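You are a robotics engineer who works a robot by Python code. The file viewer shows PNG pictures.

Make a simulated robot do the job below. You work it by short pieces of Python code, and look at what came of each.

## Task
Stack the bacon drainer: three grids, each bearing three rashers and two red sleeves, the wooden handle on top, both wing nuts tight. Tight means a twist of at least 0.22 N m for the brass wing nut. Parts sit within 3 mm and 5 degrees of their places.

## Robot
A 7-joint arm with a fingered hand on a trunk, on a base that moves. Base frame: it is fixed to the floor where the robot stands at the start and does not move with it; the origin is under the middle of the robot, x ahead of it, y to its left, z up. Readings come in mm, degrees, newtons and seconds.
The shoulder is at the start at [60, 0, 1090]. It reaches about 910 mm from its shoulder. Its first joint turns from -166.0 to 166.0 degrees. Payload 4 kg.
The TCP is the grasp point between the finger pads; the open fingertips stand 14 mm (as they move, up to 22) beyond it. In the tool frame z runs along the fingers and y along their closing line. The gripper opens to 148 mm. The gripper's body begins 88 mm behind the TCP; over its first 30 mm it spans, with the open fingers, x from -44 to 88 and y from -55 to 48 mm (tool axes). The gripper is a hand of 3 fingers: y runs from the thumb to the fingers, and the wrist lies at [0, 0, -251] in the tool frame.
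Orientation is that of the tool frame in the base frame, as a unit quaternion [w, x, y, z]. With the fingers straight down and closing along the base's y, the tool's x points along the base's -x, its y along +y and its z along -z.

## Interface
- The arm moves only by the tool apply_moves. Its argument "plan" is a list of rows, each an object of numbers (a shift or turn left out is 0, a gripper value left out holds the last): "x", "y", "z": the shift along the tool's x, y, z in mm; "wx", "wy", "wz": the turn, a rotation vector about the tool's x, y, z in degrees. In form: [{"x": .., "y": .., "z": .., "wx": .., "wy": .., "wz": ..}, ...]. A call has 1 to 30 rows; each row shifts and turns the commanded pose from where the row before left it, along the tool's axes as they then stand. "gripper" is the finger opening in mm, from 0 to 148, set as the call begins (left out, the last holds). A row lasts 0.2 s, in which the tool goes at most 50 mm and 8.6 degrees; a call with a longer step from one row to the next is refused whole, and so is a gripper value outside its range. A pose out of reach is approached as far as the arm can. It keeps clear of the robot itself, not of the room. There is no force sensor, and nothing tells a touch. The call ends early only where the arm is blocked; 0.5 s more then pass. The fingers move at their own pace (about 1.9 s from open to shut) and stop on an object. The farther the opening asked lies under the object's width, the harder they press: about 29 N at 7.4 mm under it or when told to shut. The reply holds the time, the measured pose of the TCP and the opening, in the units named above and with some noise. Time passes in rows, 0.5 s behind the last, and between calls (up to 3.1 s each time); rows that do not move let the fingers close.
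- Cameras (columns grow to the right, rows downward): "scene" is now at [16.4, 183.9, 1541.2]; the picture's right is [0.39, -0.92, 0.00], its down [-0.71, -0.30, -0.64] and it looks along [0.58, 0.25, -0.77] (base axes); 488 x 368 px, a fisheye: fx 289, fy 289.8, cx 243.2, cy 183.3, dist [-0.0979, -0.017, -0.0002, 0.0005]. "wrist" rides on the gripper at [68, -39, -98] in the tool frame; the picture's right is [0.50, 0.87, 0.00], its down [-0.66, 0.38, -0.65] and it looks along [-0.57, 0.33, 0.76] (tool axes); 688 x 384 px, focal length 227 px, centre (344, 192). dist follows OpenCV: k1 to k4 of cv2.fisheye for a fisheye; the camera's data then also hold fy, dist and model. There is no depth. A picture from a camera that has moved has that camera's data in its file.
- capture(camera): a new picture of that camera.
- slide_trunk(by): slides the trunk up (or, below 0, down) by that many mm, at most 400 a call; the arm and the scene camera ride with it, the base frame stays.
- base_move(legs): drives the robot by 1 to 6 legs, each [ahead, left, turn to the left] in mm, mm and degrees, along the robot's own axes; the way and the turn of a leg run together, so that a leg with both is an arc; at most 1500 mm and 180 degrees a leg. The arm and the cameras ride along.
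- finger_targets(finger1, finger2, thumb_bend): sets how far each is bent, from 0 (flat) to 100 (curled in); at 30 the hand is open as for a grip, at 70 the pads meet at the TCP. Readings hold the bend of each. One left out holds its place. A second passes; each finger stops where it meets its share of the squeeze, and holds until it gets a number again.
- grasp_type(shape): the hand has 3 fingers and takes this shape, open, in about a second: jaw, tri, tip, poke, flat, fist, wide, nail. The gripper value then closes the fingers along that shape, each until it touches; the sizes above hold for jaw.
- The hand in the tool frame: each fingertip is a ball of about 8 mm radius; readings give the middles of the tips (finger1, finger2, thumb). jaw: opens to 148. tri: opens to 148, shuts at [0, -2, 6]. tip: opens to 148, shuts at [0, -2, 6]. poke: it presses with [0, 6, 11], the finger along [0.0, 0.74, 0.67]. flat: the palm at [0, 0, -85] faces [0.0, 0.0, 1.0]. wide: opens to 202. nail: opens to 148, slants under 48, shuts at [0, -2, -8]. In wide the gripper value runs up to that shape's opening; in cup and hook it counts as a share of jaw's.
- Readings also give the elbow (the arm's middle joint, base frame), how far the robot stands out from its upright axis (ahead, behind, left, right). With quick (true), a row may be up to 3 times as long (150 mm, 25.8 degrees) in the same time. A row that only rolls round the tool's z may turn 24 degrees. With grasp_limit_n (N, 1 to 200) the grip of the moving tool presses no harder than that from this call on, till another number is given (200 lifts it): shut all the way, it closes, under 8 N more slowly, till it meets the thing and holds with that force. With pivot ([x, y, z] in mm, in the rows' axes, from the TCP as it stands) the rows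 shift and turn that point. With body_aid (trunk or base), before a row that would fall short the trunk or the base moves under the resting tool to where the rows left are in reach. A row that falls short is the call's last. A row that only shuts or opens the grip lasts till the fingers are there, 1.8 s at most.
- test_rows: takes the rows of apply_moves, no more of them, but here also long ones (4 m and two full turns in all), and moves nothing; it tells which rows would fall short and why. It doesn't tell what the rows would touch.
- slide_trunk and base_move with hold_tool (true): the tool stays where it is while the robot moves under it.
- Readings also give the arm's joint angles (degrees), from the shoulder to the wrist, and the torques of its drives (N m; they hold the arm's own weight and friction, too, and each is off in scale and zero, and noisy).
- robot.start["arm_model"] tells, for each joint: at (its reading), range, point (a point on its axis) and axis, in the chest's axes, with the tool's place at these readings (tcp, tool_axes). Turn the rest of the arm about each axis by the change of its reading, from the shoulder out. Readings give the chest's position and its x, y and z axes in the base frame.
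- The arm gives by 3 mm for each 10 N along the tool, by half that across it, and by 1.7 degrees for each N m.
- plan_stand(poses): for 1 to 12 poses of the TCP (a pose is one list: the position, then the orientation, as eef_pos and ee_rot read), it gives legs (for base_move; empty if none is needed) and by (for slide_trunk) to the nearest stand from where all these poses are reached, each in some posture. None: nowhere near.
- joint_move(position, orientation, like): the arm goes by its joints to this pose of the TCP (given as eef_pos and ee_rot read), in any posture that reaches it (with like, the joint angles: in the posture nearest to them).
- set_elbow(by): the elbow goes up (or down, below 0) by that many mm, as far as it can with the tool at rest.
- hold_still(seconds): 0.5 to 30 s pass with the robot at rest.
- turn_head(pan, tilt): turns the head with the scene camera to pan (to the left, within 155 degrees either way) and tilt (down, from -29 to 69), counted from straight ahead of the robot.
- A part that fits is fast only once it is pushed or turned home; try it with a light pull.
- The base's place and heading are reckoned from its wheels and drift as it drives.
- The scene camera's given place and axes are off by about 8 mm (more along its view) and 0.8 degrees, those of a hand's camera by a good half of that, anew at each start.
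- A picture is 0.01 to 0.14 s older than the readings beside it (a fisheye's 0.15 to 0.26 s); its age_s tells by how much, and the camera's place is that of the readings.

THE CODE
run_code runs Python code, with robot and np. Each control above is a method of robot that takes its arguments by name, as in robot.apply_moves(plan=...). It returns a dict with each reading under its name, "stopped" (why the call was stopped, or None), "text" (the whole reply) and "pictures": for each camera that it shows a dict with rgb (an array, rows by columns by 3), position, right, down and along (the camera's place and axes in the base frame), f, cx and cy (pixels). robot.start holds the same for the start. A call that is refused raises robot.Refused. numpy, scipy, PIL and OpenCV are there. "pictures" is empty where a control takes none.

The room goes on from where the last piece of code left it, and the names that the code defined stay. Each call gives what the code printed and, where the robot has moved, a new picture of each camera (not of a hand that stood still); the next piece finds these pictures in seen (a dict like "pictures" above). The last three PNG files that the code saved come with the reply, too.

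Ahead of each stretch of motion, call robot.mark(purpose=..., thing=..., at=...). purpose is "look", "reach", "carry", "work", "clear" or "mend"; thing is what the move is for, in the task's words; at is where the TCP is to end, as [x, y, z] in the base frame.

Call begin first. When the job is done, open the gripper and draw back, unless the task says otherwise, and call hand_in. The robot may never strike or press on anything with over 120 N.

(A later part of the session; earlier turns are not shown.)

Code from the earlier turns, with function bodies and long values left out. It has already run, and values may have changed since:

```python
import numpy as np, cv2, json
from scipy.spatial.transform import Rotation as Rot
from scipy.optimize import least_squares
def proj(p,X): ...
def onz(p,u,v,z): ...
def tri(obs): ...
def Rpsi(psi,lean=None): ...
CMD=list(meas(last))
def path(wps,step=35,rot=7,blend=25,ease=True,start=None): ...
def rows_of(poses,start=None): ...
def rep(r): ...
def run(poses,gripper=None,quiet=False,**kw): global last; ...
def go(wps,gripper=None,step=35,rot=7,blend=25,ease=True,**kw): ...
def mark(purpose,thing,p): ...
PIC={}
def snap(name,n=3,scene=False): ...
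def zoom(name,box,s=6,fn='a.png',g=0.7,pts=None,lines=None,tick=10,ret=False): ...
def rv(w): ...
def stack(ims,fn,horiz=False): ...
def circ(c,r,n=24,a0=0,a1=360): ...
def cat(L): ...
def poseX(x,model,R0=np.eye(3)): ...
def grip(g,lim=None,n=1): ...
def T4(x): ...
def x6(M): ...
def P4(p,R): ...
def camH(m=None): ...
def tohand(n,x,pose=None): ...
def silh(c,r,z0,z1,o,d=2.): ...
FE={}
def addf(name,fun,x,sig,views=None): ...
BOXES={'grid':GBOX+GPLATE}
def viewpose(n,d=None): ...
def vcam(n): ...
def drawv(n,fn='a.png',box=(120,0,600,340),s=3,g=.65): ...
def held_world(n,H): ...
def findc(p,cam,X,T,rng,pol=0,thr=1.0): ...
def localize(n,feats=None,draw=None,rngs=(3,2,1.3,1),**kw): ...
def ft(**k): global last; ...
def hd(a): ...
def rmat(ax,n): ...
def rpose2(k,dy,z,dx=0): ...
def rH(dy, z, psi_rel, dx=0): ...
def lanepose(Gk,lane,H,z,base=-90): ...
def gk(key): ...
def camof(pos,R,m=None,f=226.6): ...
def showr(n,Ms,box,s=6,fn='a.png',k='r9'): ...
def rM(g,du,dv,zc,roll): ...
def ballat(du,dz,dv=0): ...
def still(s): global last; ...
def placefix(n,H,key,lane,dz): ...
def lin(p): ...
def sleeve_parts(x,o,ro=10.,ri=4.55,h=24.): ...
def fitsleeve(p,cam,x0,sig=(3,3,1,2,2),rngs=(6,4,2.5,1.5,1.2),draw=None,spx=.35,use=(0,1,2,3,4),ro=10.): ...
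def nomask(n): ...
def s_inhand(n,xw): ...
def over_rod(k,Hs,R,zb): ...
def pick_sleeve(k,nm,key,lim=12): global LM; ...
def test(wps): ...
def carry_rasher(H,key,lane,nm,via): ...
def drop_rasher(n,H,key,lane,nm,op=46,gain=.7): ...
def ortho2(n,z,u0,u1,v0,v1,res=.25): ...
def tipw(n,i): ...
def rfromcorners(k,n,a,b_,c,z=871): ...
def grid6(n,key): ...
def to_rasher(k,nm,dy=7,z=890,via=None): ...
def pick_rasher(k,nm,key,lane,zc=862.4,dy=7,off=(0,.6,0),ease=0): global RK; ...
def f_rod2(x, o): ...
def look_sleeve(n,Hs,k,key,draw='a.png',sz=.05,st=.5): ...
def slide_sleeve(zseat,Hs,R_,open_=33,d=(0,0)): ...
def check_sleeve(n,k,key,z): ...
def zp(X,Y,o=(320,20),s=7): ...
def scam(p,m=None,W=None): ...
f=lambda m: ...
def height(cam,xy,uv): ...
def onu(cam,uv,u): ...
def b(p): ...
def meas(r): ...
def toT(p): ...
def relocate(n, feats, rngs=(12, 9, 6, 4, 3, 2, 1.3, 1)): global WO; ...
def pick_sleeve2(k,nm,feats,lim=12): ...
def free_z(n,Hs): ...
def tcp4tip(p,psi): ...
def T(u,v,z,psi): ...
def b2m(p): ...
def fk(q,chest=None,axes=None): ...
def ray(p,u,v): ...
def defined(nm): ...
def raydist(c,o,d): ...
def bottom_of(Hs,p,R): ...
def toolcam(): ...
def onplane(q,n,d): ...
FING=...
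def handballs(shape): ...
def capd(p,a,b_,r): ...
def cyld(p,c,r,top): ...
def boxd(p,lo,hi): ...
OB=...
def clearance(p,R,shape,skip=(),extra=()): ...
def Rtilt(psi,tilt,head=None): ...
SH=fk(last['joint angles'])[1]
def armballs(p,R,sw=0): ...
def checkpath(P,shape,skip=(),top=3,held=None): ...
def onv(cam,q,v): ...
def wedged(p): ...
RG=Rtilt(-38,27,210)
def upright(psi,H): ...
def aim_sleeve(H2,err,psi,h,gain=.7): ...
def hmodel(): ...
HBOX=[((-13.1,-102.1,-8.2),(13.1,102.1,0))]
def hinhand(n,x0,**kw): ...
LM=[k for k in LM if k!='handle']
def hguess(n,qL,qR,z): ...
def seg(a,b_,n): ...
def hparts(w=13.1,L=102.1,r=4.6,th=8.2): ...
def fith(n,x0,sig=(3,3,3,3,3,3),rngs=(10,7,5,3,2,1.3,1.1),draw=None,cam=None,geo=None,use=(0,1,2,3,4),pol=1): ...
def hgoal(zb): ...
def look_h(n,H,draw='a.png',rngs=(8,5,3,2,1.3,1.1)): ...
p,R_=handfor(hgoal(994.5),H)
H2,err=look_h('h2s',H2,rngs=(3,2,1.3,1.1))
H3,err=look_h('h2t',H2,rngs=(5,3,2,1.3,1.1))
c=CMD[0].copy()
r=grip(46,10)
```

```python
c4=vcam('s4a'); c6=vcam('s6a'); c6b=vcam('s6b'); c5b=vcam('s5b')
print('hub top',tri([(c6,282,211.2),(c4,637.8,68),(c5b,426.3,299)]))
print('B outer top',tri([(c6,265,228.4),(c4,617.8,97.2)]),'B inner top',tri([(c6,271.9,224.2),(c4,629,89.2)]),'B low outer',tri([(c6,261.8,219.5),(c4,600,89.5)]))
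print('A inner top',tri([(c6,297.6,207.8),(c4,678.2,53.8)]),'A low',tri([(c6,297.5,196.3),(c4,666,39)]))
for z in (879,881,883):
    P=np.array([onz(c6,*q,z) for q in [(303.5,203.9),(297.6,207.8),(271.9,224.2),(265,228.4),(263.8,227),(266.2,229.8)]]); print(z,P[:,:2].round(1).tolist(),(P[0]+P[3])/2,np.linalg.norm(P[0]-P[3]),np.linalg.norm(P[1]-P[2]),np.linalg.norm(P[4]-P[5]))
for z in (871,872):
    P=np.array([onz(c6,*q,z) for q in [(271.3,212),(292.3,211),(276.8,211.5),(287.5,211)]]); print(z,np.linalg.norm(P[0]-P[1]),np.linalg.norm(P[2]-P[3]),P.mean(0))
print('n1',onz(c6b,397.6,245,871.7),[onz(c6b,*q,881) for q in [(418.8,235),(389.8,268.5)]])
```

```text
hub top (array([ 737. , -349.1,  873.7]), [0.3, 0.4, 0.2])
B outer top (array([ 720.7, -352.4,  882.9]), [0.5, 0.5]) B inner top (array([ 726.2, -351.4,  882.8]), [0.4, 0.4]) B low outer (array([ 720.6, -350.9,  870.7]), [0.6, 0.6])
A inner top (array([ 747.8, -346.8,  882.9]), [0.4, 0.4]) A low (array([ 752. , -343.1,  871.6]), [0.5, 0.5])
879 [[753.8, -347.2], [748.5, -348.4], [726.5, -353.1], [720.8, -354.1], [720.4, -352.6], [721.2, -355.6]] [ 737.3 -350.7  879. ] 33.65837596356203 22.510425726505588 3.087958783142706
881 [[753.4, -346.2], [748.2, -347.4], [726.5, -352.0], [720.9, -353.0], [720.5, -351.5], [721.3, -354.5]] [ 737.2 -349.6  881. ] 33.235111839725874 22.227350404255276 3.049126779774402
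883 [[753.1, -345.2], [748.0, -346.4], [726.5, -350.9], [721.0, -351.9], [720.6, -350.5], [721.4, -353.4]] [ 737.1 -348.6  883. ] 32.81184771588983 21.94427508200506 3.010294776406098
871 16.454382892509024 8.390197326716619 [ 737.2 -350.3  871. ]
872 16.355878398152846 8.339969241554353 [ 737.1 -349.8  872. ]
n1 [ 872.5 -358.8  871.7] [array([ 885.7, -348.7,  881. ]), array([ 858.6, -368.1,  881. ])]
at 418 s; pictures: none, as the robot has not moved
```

```python
FING['jaw36']=[(25,5.5),(36,-15.7),(54.8,-44.3),(35,-88)]
OB['shelf']=lambda p:min(boxd(p,(712,-372,1202),(940,150,1600)),wedged(p))
N2=np.array([737,-349,860.2]); ps2=11.8-90
def checkpath(P,shape,skip=(),top=3,held=None,sw=0):
    for p,R in P:
        ex=armballs(p,R,sw)+([(nm,p+R@c,r) for nm,c,r in held] if held else [])
        print(np.round(p).astype(int),int(np.linalg.norm(p+R@[0,0,-251]-SH)),clearance(p,R,shape,skip,ex)[:top])
pn=N2+[0,0,10.3+5.4]
for sw in (0,20,-20): checkpath([(pn,Rpsi(ps2))],'jaw36',skip=('n2','table'),top=5,sw=sw)
print([ (sw,armballs(np.array([836.5,-286,881.2]),RG,sw)[-1][1].round()) for sw in (0,15,30)])
WP=[((605,90,1040),Rpsi(-25)),((615,-150,1030),Rpsi(-55)),((655,-320,985),Rtilt(-74,10,175)),(pn+[-18,-2,34],Rtilt(ps2,14,175)),(pn+[-1,0,19],Rtilt(ps2,10,175)),(pn+[0,0,7],Rtilt(ps2,4,175)),(pn,Rpsi(ps2))]
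checkpath(path(WP,20,3,8,start=(np.array([605,100,1040.]),Rpsi(-25)))[-16:],'jaw36',skip=('table',),top=4,sw=15)
```

```text
[ 737 -349  876] 617 [(2.8, 'plid', 'th0'), (7.5, 'ocup', 'th1'), (8.6, 'shelf', 'fore'), (26.9, 'yspoon', 'cam'), (58.2, 'n1', 'f11')]
[ 737 -349  876] 617 [(2.8, 'plid', 'th0'), (7.5, 'ocup', 'th1'), (15.0, 'shelf', 'fore'), (26.9, 'yspoon', 'cam'), (58.2, 'n1', 'f11')]
[ 737 -349  876] 617 [(2.8, 'plid', 'th0'), (3.1, 'shelf', 'fore'), (7.5, 'ocup', 'th1'), (26.9, 'yspoon', 'cam'), (58.2, 'n1', 'f11')]
[(0, array([ 524., -129., 1225.])), (15, array([ 501., -152., 1221.])), (30, array([ 479., -174., 1208.]))]
[ 636 -239 1007] 481 [(55.6, 'shelf', 'body-185'), (65.6, 'woodsigns', 'th1'), (84.6, 'ycup', 'f10'), (85.9, 'ocup', 'f10')]
[ 640 -257 1002] 491 [(55.6, 'shelf', 'body-185'), (76.2, 'woodsigns', 'th1'), (78.6, 'ocup', 'f10'), (81.6, 'ycup', 'th0')]
[ 645 -275  997] 502 [(55.8, 'shelf', 'body-185'), (72.5, 'ocup', 'f20'), (80.2, 'ycup', 'th0'), (86.6, 'woodsigns', 'th1')]
[ 649 -294  992] 513 [(56.4, 'shelf', 'body-185'), (66.2, 'ocup', 'th0'), (81.9, 'ycup', 'th0'), (98.7, 'woodsigns', 'th1')]
[ 653 -312  987] 524 [(56.5, 'shelf', 'body-215'), (59.9, 'ocup', 'th0'), (87.0, 'ycup', 'th0'), (104.8, 'n2', 'f10')]
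[ 662 -323  977] 532 [(49.3, 'ocup', 'th0'), (51.9, 'shelf', 'body-215'), (85.6, 'ycup', 'th0'), (90.4, 'n2', 'f10')]
[ 674 -329  963] 538 [(35.1, 'ocup', 'th0'), (46.5, 'shelf', 'body-215'), (72.9, 'n2', 'f10'), (80.2, 'ycup', 'th0')]
[ 686 -335  948] 545 [(20.8, 'ocup', 'th0'), (40.0, 'shelf', 'body-251'), (56.4, 'n2', 'f10'), (76.1, 'ycup', 'th1')]
[ 698 -341  934] 552 [(7.3, 'ocup', 'th0'), (34.4, 'shelf', 'body-251'), (41.5, 'n2', 'f10'), (59.4, 'plid', 'th0')]
[ 711 -347  920] 559 [(5.2, 'ocup', 'th0'), (27.9, 'n2', 'f10'), (32.8, 'shelf', 'body-251'), (42.7, 'plid', 'th0')]
[ 723 -351  907] 569 [(5.7, 'ocup', 'th1'), (14.3, 'n2', 'f20'), (27.4, 'plid', 'th0'), (30.6, 'shelf', 'body-251')]
[ 735 -349  896] 584 [(3.3, 'n2', 'f20'), (7.7, 'ocup', 'th1'), (13.6, 'plid', 'th0'), (23.5, 'shelf', 'fore')]
[ 736 -349  889] 594 [(-1.1, 'n2', 'f10'), (7.5, 'ocup', 'th1'), (8.3, 'plid', 'th0'), (19.3, 'shelf', 'fore')]
[ 737 -349  883] 603 [(-5.2, 'n2', 'f10'), (5.2, 'plid', 'th0'), (7.2, 'ocup', 'th1'), (15.9, 'shelf', 'fore')]
[ 737 -349  878] 613 [(-6.7, 'n2', 'f10'), (3.6, 'plid', 'th0'), (7.4, 'ocup', 'th1'), (13.8, 'shelf', 'fore')]
[ 737 -349  876] 617 [(-6.2, 'n2', 'f10'), (2.8, 'plid', 'th0'), (7.5, 'ocup', 'th1'), (13.2, 'shelf', 'fore')]
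at 418 s; pictures: none, as the robot has not moved
```

```python
def armballs(p,R,sw=0):
    W=np.array(p)+R@[0,0,-251]; d=W-SH; L=np.linalg.norm(d); e=d/L; a=(339**2-325.5**2+L*L)/(2*L); h=np.sqrt(max(339**2-a*a,0))
    up=np.array([0,0,1.])-e*e[2]; up/=np.linalg.norm(up); up=Rot.from_rotvec(e*np.radians(sw)).apply(up); E=SH+a*e+h*up
    f=(E-W)/325.5; n=up-f*(f@up); n/=np.linalg.norm(n); K=W+f*218+n*25
    return [('fore',W+(K-W)*t,35+8*t) for t in np.linspace(0,1,12)]+[('K',K+f*20,49),('elbow',E,50)]
for sw in (0,-15,-30,-45,-60,-80): print(sw,armballs(pn,Rpsi(ps2),sw)[-1][1].round(),[c for c in clearance(pn,Rpsi(ps2),'jaw36',(),armballs(pn,Rpsi(ps2),sw)) if c[1] in('shelf','woodsigns')])
WP=[((655,-335,985),Rtilt(-74,10,195)),(pn+[-22,-14,40],Rtilt(ps2,14,205)),(pn+[-2,-2,21],Rtilt(ps2,10,205)),(pn+[0,0,8],Rtilt(ps2,3,205)),(pn,Rpsi(ps2))]
checkpath(path(WP,20,3,8,start=(np.array([615,-150,1030.]),Rpsi(-55)))[-13:],'jaw36',skip=('table','n2'),top=3,sw=-30)
```

```text
0 [ 521. -129. 1230.] [(10.7, 'shelf', 'fore'), (182.0, 'woodsigns', 'th1')]
-15 [ 544. -107. 1226.] [(6.6, 'shelf', 'fore'), (182.0, 'woodsigns', 'th1')]
-30 [ 565.  -86. 1214.] [(4.6, 'shelf', 'fore'), (172.9, 'woodsigns', 'elbow')]
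-45 [ 585.  -69. 1194.] [(5.7, 'shelf', 'fore'), (156.3, 'woodsigns', 'elbow')]
-60 [ 600.  -57. 1169.] [(12.3, 'shelf', 'fore'), (135.3, 'woodsigns', 'elbow')]
-80 [ 612.  -49. 1129.] [(32.5, 'shelf', 'fore'), (102.5, 'woodsigns', 'elbow')]
[ 649 -307  992] 533 [(55.4, 'shelf', 'body-185'), (66.6, 'ocup', 'th0'), (89.9, 'ycup', 'th0')]
[ 653 -326  987] 546 [(55.2, 'shelf', 'body-215'), (61.8, 'ocup', 'th0'), (97.1, 'ycup', 'th0')]
[ 661 -338  978] 557 [(50.9, 'shelf', 'body-215'), (52.7, 'ocup', 'th0'), (98.4, 'ycup', 'th0')]
[ 673 -343  964] 566 [(39.1, 'ocup', 'th0'), (44.8, 'shelf', 'body-215'), (94.0, 'ycup', 'th0')]
[ 685 -349  950] 576 [(26.2, 'ocup', 'th0'), (37.5, 'shelf', 'body-251'), (83.6, 'plid', 'th0')]
[ 697 -355  936] 585 [(17.5, 'ocup', 'th0'), (31.2, 'shelf', 'body-251'), (67.5, 'plid', 'th0')]
[ 710 -360  922] 595 [(17.5, 'ocup', 'th0'), (30.0, 'shelf', 'body-251'), (52.4, 'plid', 'th0')]
[ 722 -359  909] 602 [(15.4, 'ocup', 'th0'), (24.9, 'shelf', 'body-251'), (35.4, 'plid', 'th0')]
[ 734 -352  898] 605 [(12.5, 'ocup', 'th1'), (16.3, 'shelf', 'fore'), (18.3, 'plid', 'th0')]
[ 736 -350  892] 608 [(10.8, 'ocup', 'th1'), (10.8, 'shelf', 'fore'), (11.8, 'plid', 'th0')]
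[ 737 -349  886] 612 [(6.8, 'shelf', 'fore'), (7.4, 'plid', 'th0'), (9.6, 'ocup', 'th1')]
[ 737 -349  879] 615 [(4.1, 'plid', 'th0'), (5.0, 'shelf', 'fore'), (8.2, 'ocup', 'th1')]
[ 737 -349  876] 617 [(2.8, 'plid', 'th0'), (4.6, 'shelf', 'fore'), (7.5, 'ocup', 'th1')]
at 418 s; pictures: none, as the robot has not moved
```

```python
SH0=SH.copy(); N1=np.array([872.3,-358.5,860.2])
for dz in (0,-60,-100,-140,-180):
    SH=SH0+[0,0,dz]
    out=[]
    for p,R in ((pn,Rpsi(ps2)),(pn+[0,0,14],Rpsi(ps2))):
        out.append((int(np.linalg.norm(p+R@[0,0,-251]-SH)),[[c[0] for c in clearance(p,R,'jaw36',(),armballs(p,R,sw)) if c[1]=='shelf'][0] for sw in (0,-30)]))
    print(dz,out)
for dz in (0,-100):
  SH=SH0+[0,0,dz]
  for t,h in ((20,160),(25,160),(25,180),(30,180),(30,200),(35,215)):
    R=Rtilt(35.6-90,t,h); p=N1+[0,0,12]-R@[0,0,5.4]; print(dz,t,h,end=' '); checkpath([(p,R)],'jaw36',skip=('n1',),top=4,sw=-25)
SH=SH0
```

```text
0 [(617, [10.7, 4.6]), (618, [1.4, -3.5])]
-60 [(624, [20.0, 17.5]), (626, [9.9, 8.3])]
-100 [(631, [27.2, 26.7]), (634, [16.0, 16.4])]
-140 [(641, [34.0, 35.3]), (645, [22.6, 23.1])]
-180 [(654, [37.1, 37.1]), (658, [23.1, 23.1])]
0 20 160 [ 871 -358  877] 641 [(-5.4, 'signs', 'cam'), (-3.6, 'table', 'th0'), (-3.6, 'wall', 'f11'), (3.8, 'shelf', 'fore')]
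0 25 160 [ 870 -358  877] 621 [(-5.3, 'table', 'th0'), (1.8, 'wall', 'f11'), (2.6, 'yspoon', 'cam'), (3.1, 'signs', 'cam')]
0 25 180 [ 870 -358  877] 642 [(-2.7, 'table', 'th0'), (3.8, 'wall', 'f11'), (8.7, 'signs', 'cam'), (12.9, 'yspoon', 'cam')]
0 30 180 [ 870 -358  877] 628 [(-3.9, 'table', 'th0'), (8.7, 'yspoon', 'cam'), (9.8, 'wall', 'f11'), (18.4, 'signs', 'cam')]
0 30 200 [ 870 -359  877] 665 [(-5.3, 'table', 'f20'), (7.7, 'wall', 'f11'), (25.1, 'signs', 'cam'), (31.9, 'yspoon', 'cam')]
0 35 215 [ 870 -360  877] 695 [(-8.9, 'table', 'f20'), (8.1, 'wall', 'f11'), (40.3, 'plid', 'th1'), (42.4, 'signs', 'cam')]
-100 20 160 [ 871 -358  877] 652 [(-5.4, 'signs', 'cam'), (-3.6, 'table', 'th0'), (-3.6, 'wall', 'f11'), (11.7, 'yspoon', 'cam')]
-100 25 160 [ 870 -358  877] 632 [(-5.3, 'table', 'th0'), (1.8, 'wall', 'f11'), (2.6, 'yspoon', 'cam'), (3.1, 'signs', 'cam')]
-100 25 180 [ 870 -358  877] 652 [(-2.7, 'table', 'th0'), (3.8, 'wall', 'f11'), (8.7, 'signs', 'cam'), (12.9, 'yspoon', 'cam')]
-100 30 180 [ 870 -358  877] 636 [(-3.9, 'table', 'th0'), (8.7, 'yspoon', 'cam'), (9.8, 'wall', 'f11'), (18.4, 'signs', 'cam')]
-100 30 200 [ 870 -359  877] 673 [(-5.3, 'table', 'f20'), (0.1, 'woodsigns', 'elbow'), (7.7, 'wall', 'f11'), (25.1, 'signs', 'cam')]
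-100 35 215 [ 870 -360  877] 702 [(-8.9, 'table', 'f20'), (-3.3, 'woodsigns', 'elbow'), (8.1, 'wall', 'f11'), (40.3, 'plid', 'th1')]
at 418 s; pictures: none, as the robot has not moved
```

```python
c=CMD[0].copy()
WP=[((606,90,1040),Rpsi(-28)),((615,-150,1036),Rtilt(-58,4,195)),((645,-300,1032),Rtilt(-74,10,200)),((682,-362,1030),Rtilt(ps2,13,203))]
P=path(WP,42,7,22,start=(np.array([592,310,1030.]),Rpsi(-6))); checkpath(P[-7:],'jaw36',sw=-25)
SH=SH0+[0,0,-100]; checkpath([(np.array([682,-362,930.]),WP[-1][1])],'jaw36',sw=-25); SH=SH0
r=go([(c+[0,0,36],None),((592,310,1030),-6)],step=36,blend=12)
mark('reach','brass wing nut',pn)
last=robot.grasp_type(shape='jaw'); rep(last)
r=go(WP,step=42,rot=7,blend=22,gripper=36)
m0=meas(last)[0]
last=robot.slide_trunk(by=-100); print(last['text']); CMD[0]=CMD[0]+(meas(last)[0]-m0)*[0,0,0]+[0,0,-100]; rep(last); SH=fk(last['joint angles'])[1]; print(SH)
snap('n2a',6,scene=True); zoom('n2a',(300,0,520,180),6,'a.png')
```

```text
[ 617 -155 1036] 434 [(47.1, 'woodsigns', 'th0'), (62.2, 'shelf', 'body-125'), (117.1, 'ycup', 'f10')]
[ 624 -195 1035] 460 [(52.7, 'woodsigns', 'th0'), (55.9, 'shelf', 'cam'), (111.4, 'ycup', 'f10')]
[ 632 -234 1034] 488 [(48.7, 'shelf', 'cam'), (77.1, 'woodsigns', 'th0'), (111.9, 'ycup', 'f10')]
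[ 640 -274 1033] 518 [(42.5, 'shelf', 'cam'), (107.0, 'ocup', 'f20'), (109.5, 'woodsigns', 'th0')]
[ 652 -312 1032] 551 [(35.8, 'shelf', 'cam'), (106.3, 'ocup', 'th0'), (123.9, 'ycup', 'th0')]
[ 673 -346 1030] 588 [(30.6, 'shelf', 'body-125'), (105.8, 'ocup', 'th0'), (138.4, 'n2', 'f10')]
[ 682 -362 1030] 604 [(24.4, 'shelf', 'body-150'), (107.4, 'ocup', 'th0'), (138.3, 'n2', 'f10')]
[ 682 -362  930] 604 [(17.6, 'ocup', 'th0'), (41.6, 'n2', 'f10'), (49.3, 'shelf', 'body-251')]
t 419.0 stop None pos [ 591.5  310.9 1032.7] err [-0.5  0.9  2.7] psi -6.3 rerr [0.21, -0.14, -0.26] gap 46.7 q [-33.3, 4.7, 4.5, 117.0, -0.4, 58.1, 44.0]
t 419.9 stop None pos [ 591.3  311.  1032.6] err [-0.7  1.   2.6] psi -6.3 rerr [0.21, -0.14, -0.26] gap 141.0 q [-33.3, 4.7, 4.6, 117.0, -0.4, 58.1, 44.1]
t 424.0 stop None pos [ 678.6 -362.9 1029.3] err [-3.4 -0.9 -0.7] psi -77.8 rerr [-0.04, 0.25, 0.13] gap 35.6 q [39.3, 45.1, -32.1, 62.0, 35.6, 79.2, 7.4]
t: 425.8
eef_pos: [767.2, -62.9, 929.2]
ee_rot: [-0.052, 0.947, 0.301, 0.1]
finger_gap: 35.6
shape: jaw
bend: [60.0, 61.0, 61.0]
fingertips: [[22.5, 12.4, 5.8], [-22.8, 12.6, 5.6], [0.2, -27.1, 5.7]]
joint angles: [38.5, 45.2, -33.7, 62.3, 36.9, 79.3, 6.8]
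joint torques: [0.34, -16.65, -2.44, -5.87, 0.37, -0.03, -0.01]
elbow: [488.8, 117.7, 1206.0]
trunk travel left (down, up): [-424.0, 166.0]
robot x, y, heading: [189.1, 181.4, 23.0]
stands out: [493.0, 345.0, 323.0, 524.0]
chest position: [188.6, 182.7, 989.8]
chest axes: [[0.9196, 0.3928, -0.0001], [-0.3928, 0.9196, 0.0001], [0.0001, -0.0001, 1.0]]
head pan, tilt: [-12.0, 55.0]
t 425.8 stop None pos [ 679.2 -362.9  929.2] err [-2.8 -0.9 -0.8] psi -77.8 rerr [-0.3, -0.06, 0.08] gap 35.6 q [38.5, 45.2, -33.7, 62.3, 36.9, 79.3, 6.8]
[305.3  91.5 990. ]
at 426 s; pictures: scene, wrist, a.png
```

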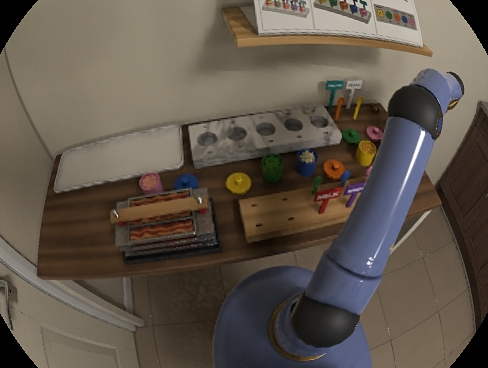

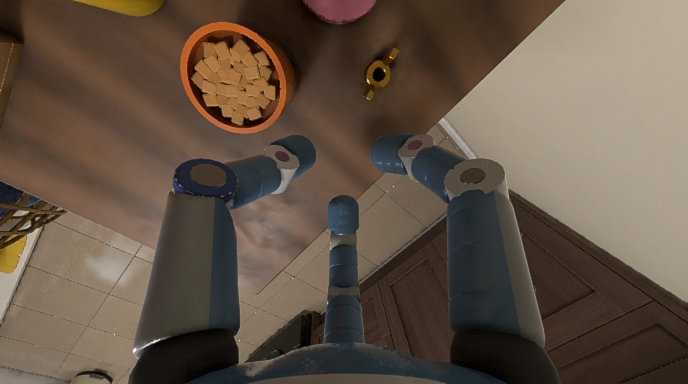

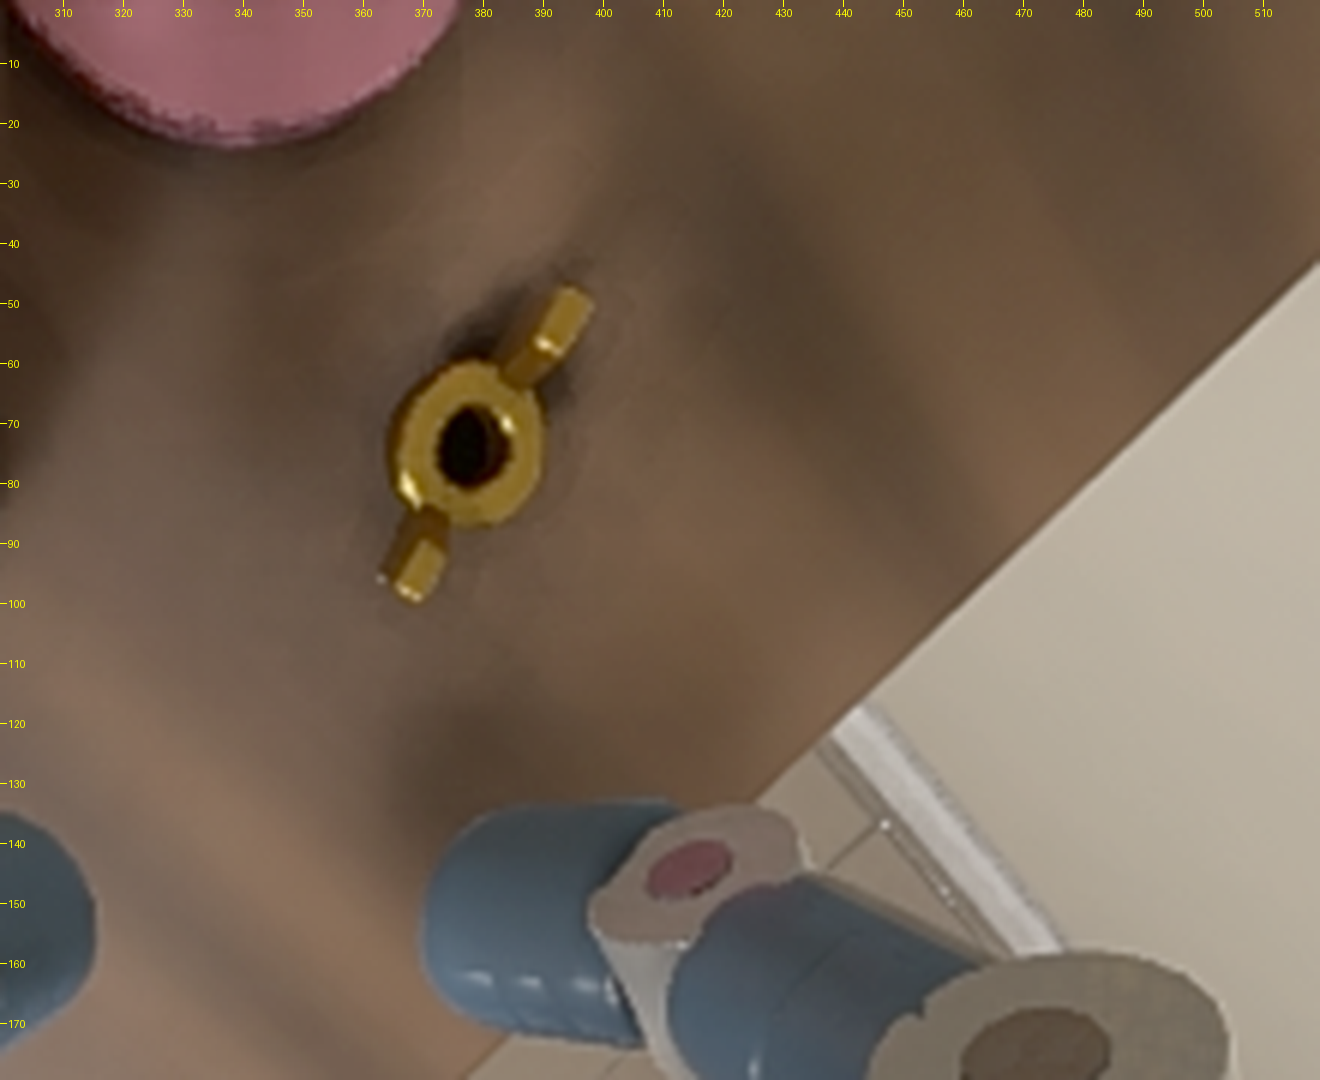

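```python
NG=np.array([8.,12.5,4.15,11.,16.5,22.,1.5,10.])  # hub r, hub h, bore r, wing top inner, outer, top z, half thickness, outer low z
def nut_inside(X,g,m=.3):
    R,Hh,rb,ri,ro,top,t,zl=g; r=np.hypot(X[...,0],X[...,1]); ax=abs(X[...,0]); z=X[...,2]
    hub=(r<R-m)&(r>rb+m)&(z>m)&(z<Hh-m)
    wing=(abs(X[...,1])<t-m*.3)&(ax>R-1)&(ax<ro-m)&(z<top-m)&(z<Hh-1+(ax-R+1)*(top-Hh+1)/(ri-R+1)-m)&(z>2+(ax-R)*(zl-2)/(ro-R))
    return hub|wing
def nut_parts(g,ol):
    R,Hh,rb,ri,ro,top,t,zl=g; a=np.degrees(np.arctan2(ol[1],ol[0])); P=[]
    c=circ((0,0,Hh),rb,24); P.append((c[0],-c[1],1))
    P.append((*cat([circ((0,0,Hh),R,14,22,158),circ((0,0,Hh),R,14,202,338)]),1))
    L=[]
    for s in (1,-1):
        q=[(s*ri,-s*t,top),(s*ro,-s*t,top),(s*ro,s*t,top),(s*ri,s*t,top)]
        for i,n in enumerate((4,2,4,2)):
            A_,B_=np.array(q[i]),np.array(q[(i+1)%4]); d=(B_-A_)/np.linalg.norm(B_-A_); mg=1. if n==2 else 1.2; L.append(seg(A_+d*mg,B_-d*mg,n))
    P.append((*cat(L),1))
    P.append((*circ((0,0,0),R,14,a-70,a+70),0))
    P.append((*cat(silh((0,0),R,1,Hh-1,ol,1.5)),0))
    sy=np.sign(ol[1]); L=[]
    for s in (1,-1):
        yy=sy*t if s*ol[0]<ro else -sy*t
        L.append(seg((s*ro,yy,zl+1.5),(s*ro,yy,top-1.5),6))
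    P.append((*cat(L),0))
    return P
def fitnut(views,x0,sig=(3,3,.05,.2,.2,10),rngs=(5,3,2,1.3,1.1),geo=False,draw=None,use=(0,1,2,3,4,5),spx=.5,verbose=True):
    global NG
    xs=np.array(x0,float).reshape(-1,6); x0=xs.copy(); g=NG.copy(); g0=g.copy(); sig=np.array(sig,float); gs=np.array([.5,1,.3,1,1,1,.3,.01])
    for rng in rngs:
        D=[]
        for j,(p,cam) in enumerate(views):
            x=xs[j]; ol=rv(x[3:]).T@(cam['position']-x[:3])
            for i,(X,T_,pol) in enumerate(nut_parts(g,ol)):
                if i not in use: continue
                d=ol-X; d/=np.linalg.norm(d,axis=1)[:,None]; vis=~nut_inside(X[:,None]+d[:,None]*np.arange(.8,25,.5)[None,:,None],g).any(1)
                Xw,Tw=poseX(x,(X,T_)); ok,e,nn,mx=findc(p,cam,Xw,Tw,rng,pol,1.2); ok&=vis
                if 'fingers' in p: ok&=~p['fingers'](cam,Xw)
                if ok.any(): D.append((j,i,ok,e[ok],nn[ok],ol))
        def res(y):
            ys=y[:xs.size].reshape(-1,6); gg=y[xs.size:] if geo else g; C={}; out=[]
            for j,i,ok,e,nn,ol in D:
                if j not in C: C[j]=nut_parts(gg,ol)
                out.append(((proj(views[j][1],poseX(ys[j],C[j][i][:2])[0][ok])-e)*nn).sum(1))
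            return np.concatenate(out+[((ys-x0)/sig).ravel()*spx]+([(gg-g0)/gs*spx] if geo else []))
        s=least_squares(res,np.r_[xs.ravel(),g] if geo else xs.ravel(),loss='soft_l1',f_scale=max(.25,rng*.2)); xs=s.x[:xs.size].reshape(-1,6)
        if geo: g=s.x[xs.size:]
    c=0; out={}
    for j,i,ok,e,nn,ol in D: f=s.fun[c:c+ok.sum()]; c+=ok.sum(); out.setdefault(j,[]).append('%d:%d/%.2f'%(i,ok.sum(),np.median(abs(f))))
    if verbose:
        for j in range(len(views)): print('nut',np.round(xs[j],2).tolist(),' '.join(out.get(j,[])))
    if geo: print('geo',np.round(g,2).tolist()); NG=g
    if draw:
        ims=[]
        for j,(p,cam) in enumerate(views):
            q=np.vstack([proj(cam,poseX(xs[j],nut_parts(g,ol)[i][:2])[0][ok]) for jj,i,ok,e,nn,ol in D if jj==j]); c=proj(cam,xs[j][:3]+[0,0,12])[0].astype(int); w=36 if len(views)>1 else 45
            ims.append(zoom(p,(c[0]-w,max(0,c[1]-w),c[0]+w,max(0,c[1]-w)+2*w),7 if len(views)>1 else 11,ret=True,pts=q))
        stack(ims,draw,True)
    return xs if len(views)>1 else xs[0]
V=[(PIC[n],vcam(n)) for n in ('n2a','s6a','s6b')]
xs=fitnut(V,[[736,-349,860.2,0,0,11.8],[737,-349,860.2,0,0,11.8],[872.3,-358.5,860.2,0,0,35.6]],geo=True,draw='a.png')
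```

```text
Traceback (most recent call last):
  File "code243", line 59, in <module>
    xs=fitnut(V,[[736,-349,860.2,0,0,11.8],[737,-349,860.2,0,0,11.8],[872.3,-358.5,860.2,0,0,35.6]],geo=True,draw='a.png')
  File "code243", line 44, in fitnut
    s=least_squares(res,np.r_[xs.ravel(),g] if geo else xs.ravel(),loss='soft_l1',f_scale=max(.25,rng*.2)); xs=s.x[:xs.size].reshape(-1,6)
  File "code243", line 42, in res
    out.append(((proj(views[j][1],poseX(ys[j],C[j][i][:2])[0][ok])-e)*nn).sum(1))
                                  ~~~~~~~~~~~~~~~~~~~~~~~~~~~^^^^
IndexError: boolean index did not match indexed array along axis 0; size of axis is 12 but size of corresponding boolean axis is 14
at 426 s; pictures: none, as the robot has not moved
```

```python
_np0=nut_parts
def nut_parts(g,ol):
    P=_np0(g,ol); R,Hh=g[:2]; a=np.arctan2(ol[1],ol[0]); w=np.arccos(min(.99,R/np.hypot(ol[0],ol[1])))
    P[4]=(*cat([seg((R*np.cos(a+s*w),R*np.sin(a+s*w),1.5),(R*np.cos(a+s*w),R*np.sin(a+s*w),Hh-1.5),6) for s in (1,-1)]),0); return P
xs=fitnut(V:=[(PIC[n],vcam(n)) for n in ('n2a','s6a','s6b')],[[736,-349,860.2,0,0,11.8],[737,-349,860.2,0,0,11.8],[872.3,-358.5,860.2,0,0,35.6]],geo=True,draw='a.png')
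```

```text
nut [738.4, -350.11, 860.2, 0.04, -0.02, 11.43] 0:23/0.13 1:24/0.22 2:24/0.12 3:9/0.09 4:6/0.16 5:9/0.50
nut [737.29, -350.01, 860.2, -0.01, -0.04, 11.88] 0:24/0.12 1:22/0.20 2:14/0.23 3:6/0.20 4:3/0.18 5:10/0.37
nut [872.76, -359.33, 860.2, -0.01, -0.02, 36.62] 0:22/0.19 1:27/0.15 2:23/0.25 3:14/0.09 4:2/0.32 5:11/0.17
geo [8.49, 11.16, 4.25, 10.96, 16.73, 20.35, 1.9, 10.0]
at 426 s; pictures: a.png
```

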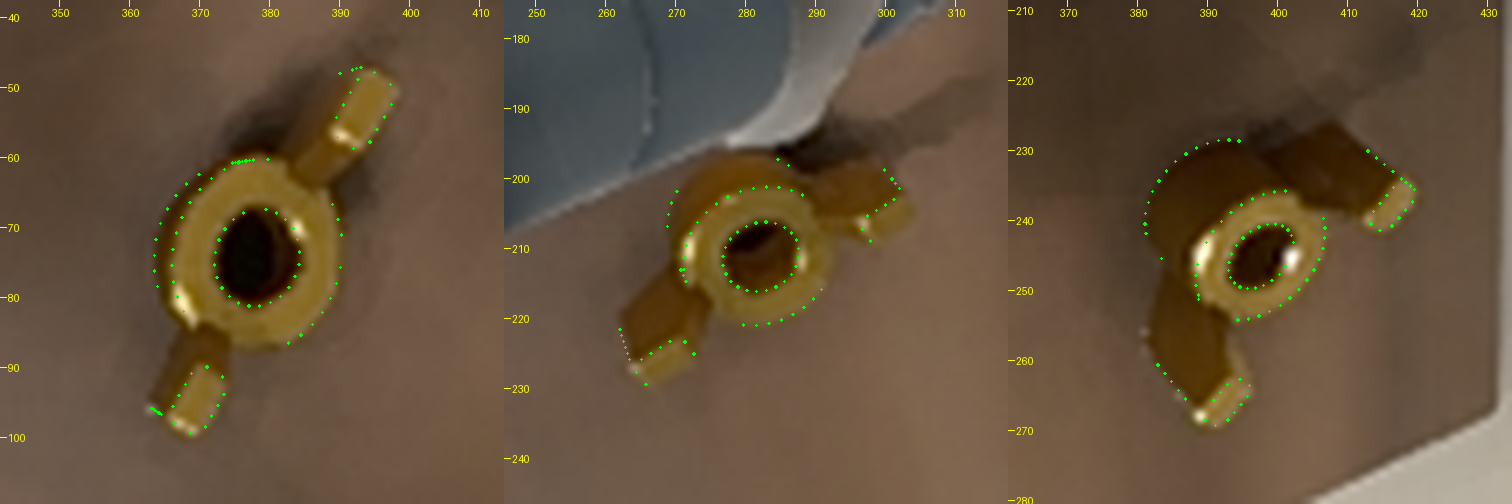

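```python
xn=xs[0]; e=viewpose('n2a')[0]-CMD[0]; print(e)
ps2=xn[5]-90; pn=np.r_[xn[:2]+1.5*hd(ps2)[:2],860.2+9.8+5.5]
WP=[(pn+[-22,-13,38],Rtilt(ps2,12,205)),(pn+[-2,-2,22],Rtilt(ps2,6,205)),(pn+[0,0,9],Rtilt(ps2,1,205)),(pn,Rpsi(ps2))]
P=path(WP,18,4,5); checkpath(P,'jaw36',skip=('table','n2'),sw=-28)
ee=np.array([-1.2,-.4,.6])
r=run([(p-ee,R) for p,R in P]); print(r['fingertips'],r['joint torques']); print(fk(r['joint angles'])[3:6])
snap('n2b',6); print(viewpose('n2b')[0],pn)
Hn=tohand('n2b',xn,viewpose('n2b')); print(Hn)
Hn=fitnut([(PIC['n2b'],camH())],Hn,sig=(3,3,2,.3,.3,5),draw='a.png')
```

```text
[-1.9 -0.1 -0.1]
[ 690 -363  926] 609 [(16.5, 'ocup', 'th0'), (42.2, 'shelf', 'body-251'), (67.2, 'plid', 'th0')]
[ 705 -364  919] 617 [(16.8, 'ocup', 'th0'), (31.0, 'shelf', 'body-251'), (54.1, 'plid', 'th0')]
[ 719 -363  912] 624 [(18.3, 'ocup', 'th0'), (21.4, 'shelf', 'body-251'), (41.1, 'plid', 'th0')]
[ 731 -357  902] 629 [(14.5, 'shelf', 'body-251'), (15.8, 'ocup', 'th1'), (25.5, 'plid', 'th0')]
[ 737 -353  893] 632 [(13.4, 'plid', 'th0'), (14.7, 'ocup', 'th1'), (18.0, 'shelf', 'fore')]
[ 739 -352  883] 635 [(6.1, 'plid', 'th0'), (12.0, 'ocup', 'th1'), (22.2, 'shelf', 'fore')]
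[ 739 -352  876] 634 [(3.2, 'plid', 'th0'), (9.7, 'ocup', 'th1'), (27.2, 'shelf', 'fore')]
t 428.2 stop None pos [ 736.5 -351.8  874.6] err [-3.4 -0.6 -0.3] psi -78.4 rerr [-0.01, -0.11, 0.14] gap 35.8 q [31.6, 57.9, -36.2, 48.0, 30.5, 81.2, 20.2]
[[22.5, 12.4, 5.8], [-22.8, 12.6, 5.6], [0.2, -27.1, 5.7]] [0.76, -17.21, -2.73, -4.79, -0.09, 0.13, 0.02]
[[ 549.4  -85.2 1144. ]
 [ 621.6 -166.5 1159.3]
 [ 736.2 -351.2 1125.8]]
[ 737.8 -351.6  874.7] [ 738.7 -351.6  875.5]
[ -1.4   0.9 -14.5   0.    0.1  89.9]
nut [-0.86, 0.04, -15.27, 0.11, 0.11, 90.38] 0:14/0.54 1:25/0.24 2:9/0.27 3:8/0.13 4:4/0.25 5:8/0.30
at 428 s; pictures: scene, wrist, a.png
```

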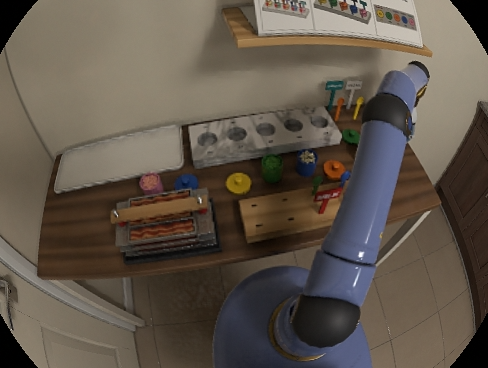

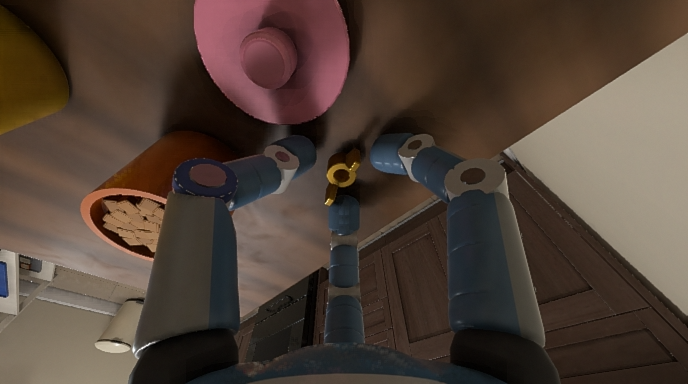

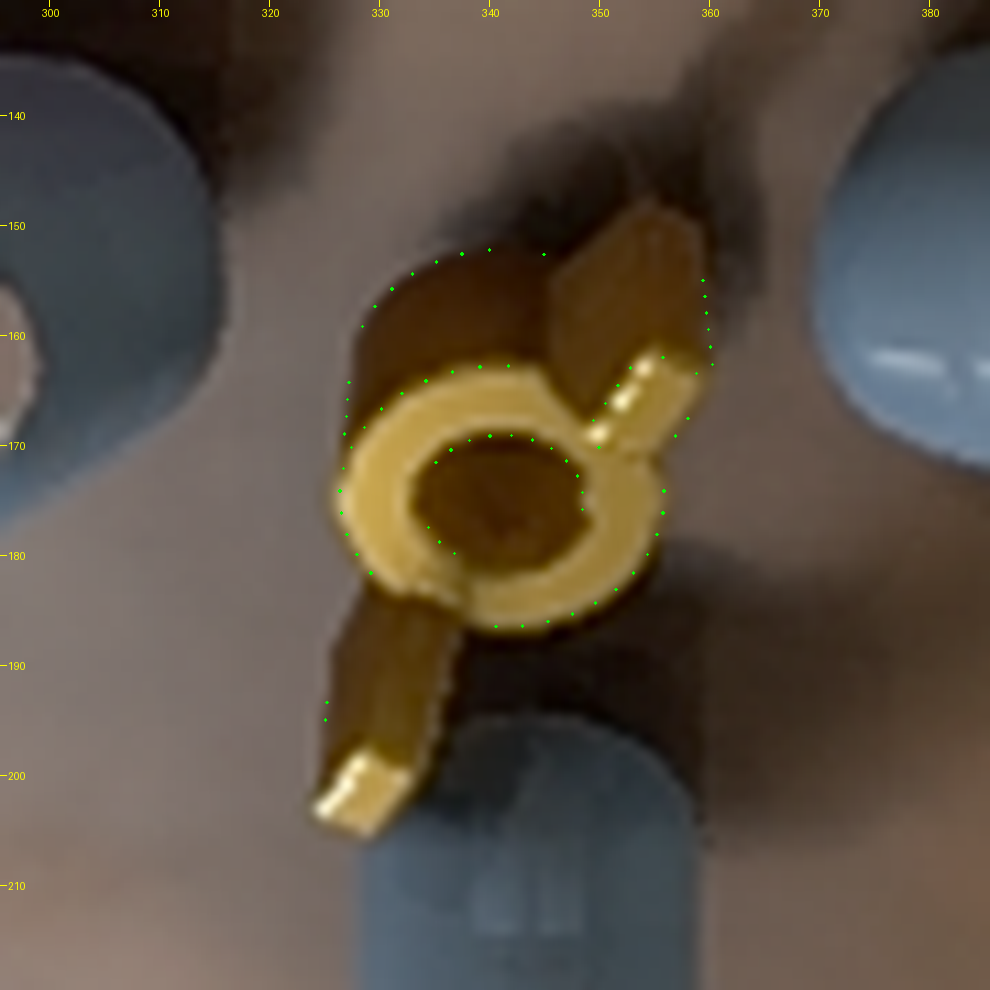

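```python
V=[(nomask('n2b'),vcam('n2b'))]+[(PIC[n],vcam(n)) for n in ('n2a','s6b')]
xs=fitnut(V,[x6(held_world('n2b',Hn))*[1,1,0,0,0,1]+[0,0,860.2,0,0,0],xs[0],xs[2]],sig=(3,3,.3,.2,.2,5),geo=True,draw='b.png')
Hn=tohand('n2b',xs[0],viewpose('n2b')); print(Hn)
r=grip(0,8,n=5); print(r['joint torques'])
snap('n2c',6); Hn=fitnut([(nomask('n2c'),camH())],Hn,sig=(3,3,.3,2,2,5),draw='a.png')
```

```text
nut [738.09, -350.28, 860.14, -0.06, -0.04, 11.53] 0:22/0.38 1:26/0.19 2:22/0.15 3:8/0.09 4:6/0.31 5:11/0.19
nut [738.53, -350.0, 860.17, 0.16, -0.02, 11.38] 0:21/0.16 1:24/0.29 2:22/0.14 3:8/0.16 4:6/0.19 5:9/0.36
nut [872.65, -359.03, 860.29, -0.03, -0.02, 36.27] 0:20/0.19 1:25/0.09 2:23/0.29 3:14/0.06 4:2/0.31 5:12/0.19
geo [8.34, 11.46, 4.43, 11.18, 16.63, 20.43, 1.84, 10.0]
[ -1.2   0.5 -14.5  -0.    0.   90. ]
t 429.7 stop None pos [ 736.5 -351.5  874.8] err [-3.4 -0.3 -0.1] psi -78.4 rerr [0.09, -0.24, 0.14] gap 13.8 q [31.6, 57.8, -36.2, 48.1, 30.5, 81.2, 20.2]
tips [[13.0, 8.1, 6.2], [-12.1, 8.1, 5.1], [-0.3, -14.8, 5.5]] [66.0, 67.0, 66.0]
[0.74, -17.12, -3.12, -4.89, -0.26, -0.16, 0.02]
nut [-0.26, 0.08, -14.5, -0.59, 0.08, 88.21] 0:20/0.40 1:22/0.12 2:18/0.13 3:3/0.15 4:1/0.31 5:11/0.28
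at 430 s; pictures: scene, wrist, b.png, a.png
```

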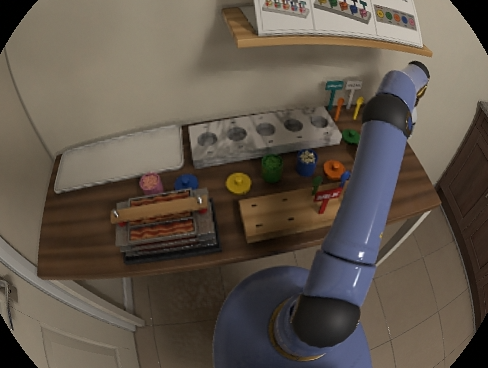

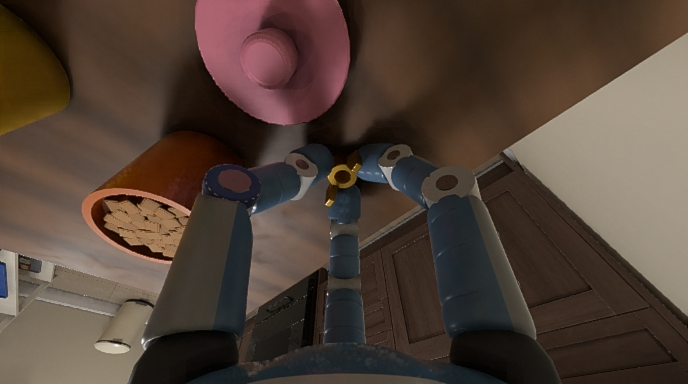

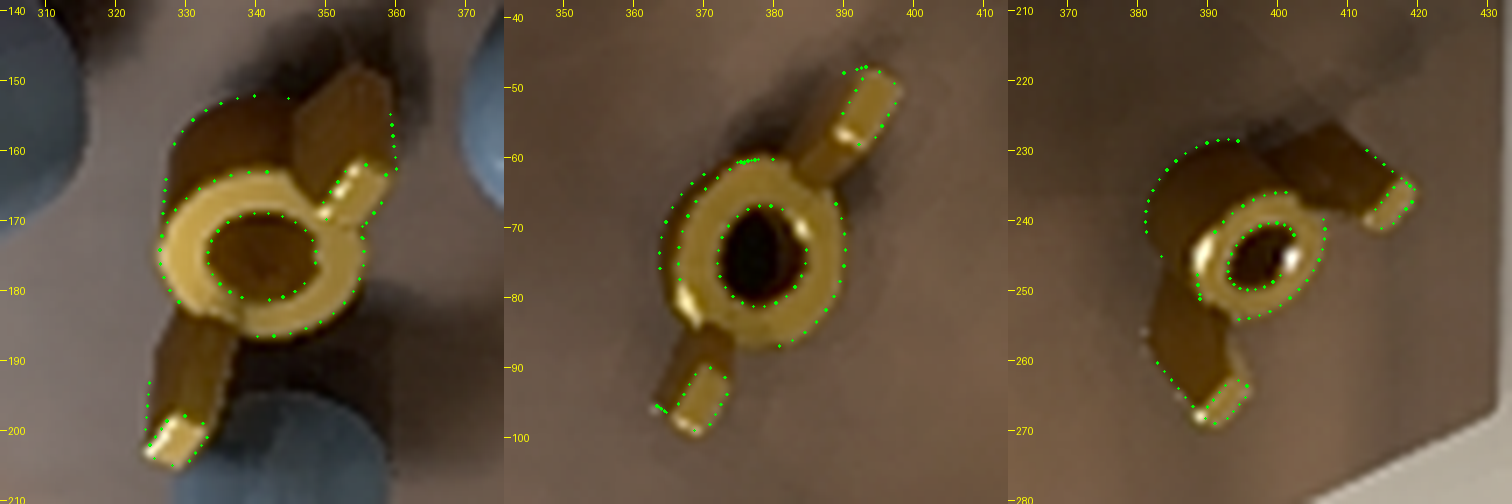

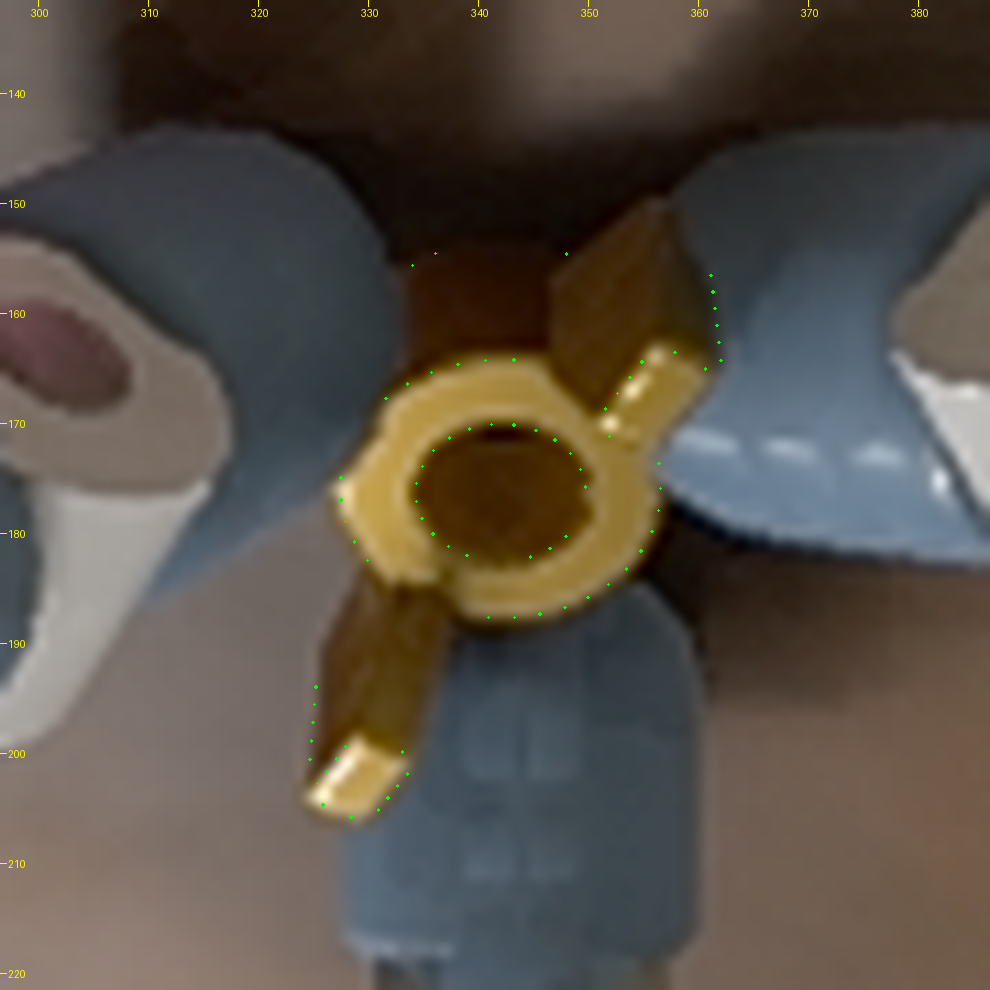

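```python
def statics():
    x=FE['H']['x']; L=[('H',T4(np.r_[x[:3],0,0,x[3]]),HBOX)]
    for k in ('rodL','rodR'): L.append(('sl'+k,P4(np.r_[FE[k]['x'][:2],964.],np.eye(3)),[((-9,-9,-24),(9,9,0))]))
    return L
BOXES['nut']=[((-8,-8,0),(8,8,11.5)),((-16.6,-1.9,7),(16.6,1.9,20.4))]
c=CMD[0].copy(); heldn=[('nut',np.array([0,0,6.]),10)]
RR=np.r_[FE['rodR']['x'][:2],0]; ps0=188
mark('carry','brass wing nut',RR+[0,0,1003])
WP=[(c+[0,0,9],Rtilt(ps2,1,205)),(c+[-6,-4,20],Rtilt(ps2,8,205)),(c+[-30,-13,38],Rtilt(ps2,13,205)),((660,-355,975),Rtilt(ps2,10,200)),((620,-290,1025),Rtilt(-66,3,200))]
P1=path(WP,30,7,8); checkpath(P1,'jaw17',skip=('n2',),held=heldn,sw=-28)
pt=RR+[0,0,989.3+14.5+4.0]
WP2=[((604,-150,1036),Rpsi(-8)),((598,0,1038),Rpsi(60)),((588,150,1036),Rpsi(135)),(pt+[2,-12,20],Rpsi(182)),(pt+[0,0,8],Rpsi(ps0)),(pt,Rpsi(ps0))]
P2=path(WP2,40,18,15,start=P1[-1]); print(len(P1),len(P2))
print(robot.test_rows(plan=rows_of(P1+P2))['text'])
```

```text
[ 739 -352  886] 633 [(9.8, 'table', 'nut'), (14.4, 'plid', 'th0'), (15.2, 'ocup', 'th1')]
[ 732 -356  896] 626 [(16.2, 'ocup', 'th1'), (20.3, 'table', 'nut'), (20.8, 'shelf', 'body-251')]
[ 711 -363  912] 618 [(21.5, 'ocup', 'th1'), (31.5, 'shelf', 'body-251'), (35.5, 'table', 'f20')]
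[ 694 -361  932] 613 [(27.5, 'ocup', 'th0'), (32.8, 'shelf', 'body-251'), (55.7, 'table', 'f20')]
[ 677 -358  953] 608 [(38.1, 'ocup', 'th0'), (41.3, 'shelf', 'body-251'), (77.0, 'table', 'f20')]
[ 661 -354  974] 603 [(49.7, 'shelf', 'body-215'), (55.2, 'ocup', 'th0'), (97.4, 'table', 'nut')]
[ 649 -337  989] 593 [(53.3, 'shelf', 'body-215'), (66.9, 'ocup', 'th0'), (112.9, 'table', 'nut')]
[ 637 -318 1004] 582 [(55.9, 'shelf', 'body-185'), (79.0, 'ocup', 'nut'), (114.0, 'ycup', 'th0')]
[ 625 -299 1018] 572 [(60.1, 'shelf', 'body-150'), (94.3, 'ocup', 'nut'), (113.7, 'woodsigns', 'th1')]
[ 620 -290 1025] 567 [(61.0, 'shelf', 'body-150'), (101.7, 'ocup', 'f10'), (109.1, 'woodsigns', 'th1')]
10 16
every row is in reach
fingertips at the last pose, as now bent (base frame): [[428.0, 444.0, 1001.0], [415.0, 465.0, 1002.0], [441.0, 467.0, 1001.0]]
at 430 s; pictures: scene, wrist
```

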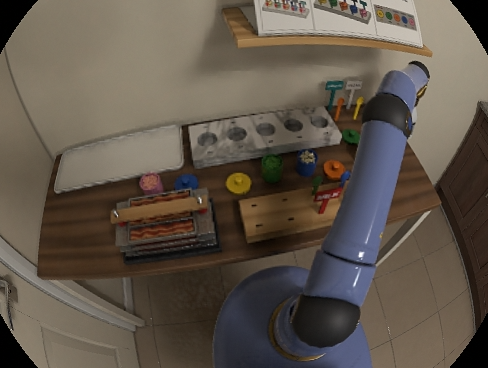

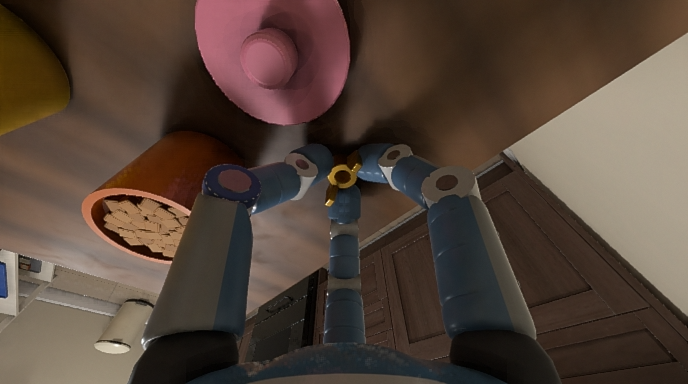

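```python
r=run(P1+P2,quick=True); print(r['fingertips'],r['joint torques'],r['text'].split('joints allow')[1][:60])
def look_nut(n,Hn,k,draw='a.png',sz=.3,st=1.5,N=5,loc=True):
    snap(n,N); H2=fitnut([(nomask(n),camH())],Hn,sig=(3,3,sz,st,st,5),rngs=(3,2,1.3,1.1),use=(0,1,2,3,5))
    PIC[n]['held']=[('nut',H2)]; PIC[n]['static']=statics()
    localize(n,feats=LM+['G3','pink','H'],rngs=(3,2,1.3,1)); M=held_world(n,H2); err=M[:3,3]-FE[k]['x'][:3]
    print('nut bottom - rod top',np.round(err,2).tolist(),'tilt',np.round(np.degrees(M[:2,2]),2).tolist(),'yaw %.1f'%np.degrees(np.arctan2(M[1,0],M[0,0])))
    if draw:
        cam=vcam(n); cH=camH(); ol=rv(H2[3:]).T@(cH['position']-H2[:3])
        q=np.vstack([proj(cam,f_rod2(FE[k]['x'],cam['position'])[0])]+[proj(cH,poseX(H2,P[:2])[0]) for P in nut_parts(NG,ol)[:4]])
        stack([zoom(n,(298,115,388,215),8,ret=True,pts=q),zoom(n,(298,115,388,215),8,ret=True)],draw,True)
    return H2,err
H2,err=look_nut('n2d',Hn,'rodR'); drawv('n2d','b.png')
```

```text
t 435.4 stop None pos [ 575.8  251.7 1005.9] err [-1.2  1.3 -1.9] psi -171.8 rerr [-0.07, 0.09, 0.24] gap 11.8 q [-31.9, -6.9, -0.8, 115.8, -0.2, 71.1, -157.3]
[[12.7, 7.0, 5.8], [-9.6, 4.9, 5.2], [-0.3, -14.8, 5.5]] [0.75, -5.73, -0.2, -6.35, 0.08, -0.09, 0.04]  a turn about the tool's z of: [330.0, -10.0]
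trunk travel l
nut [-0.44, 1.87, -14.54, -3.6, 0.28, 87.74] 0:9/0.22 2:12/0.15 3:1/0.34 5:7/0.21
n2d [-0.03, 0.46, -0.6, 0.09, 0.0, 0.03] sd [0.12, 0.13, 0.17] vs cmd [-0.8  1.5 -1.8] [-0.01, -0.02, 0.19] n 286
nut bottom - rod top [-0.06, -0.33, 2.16] tilt [2.39, -2.2] yaw -84.1
at 435 s; pictures: scene, wrist, a.png, b.png
```

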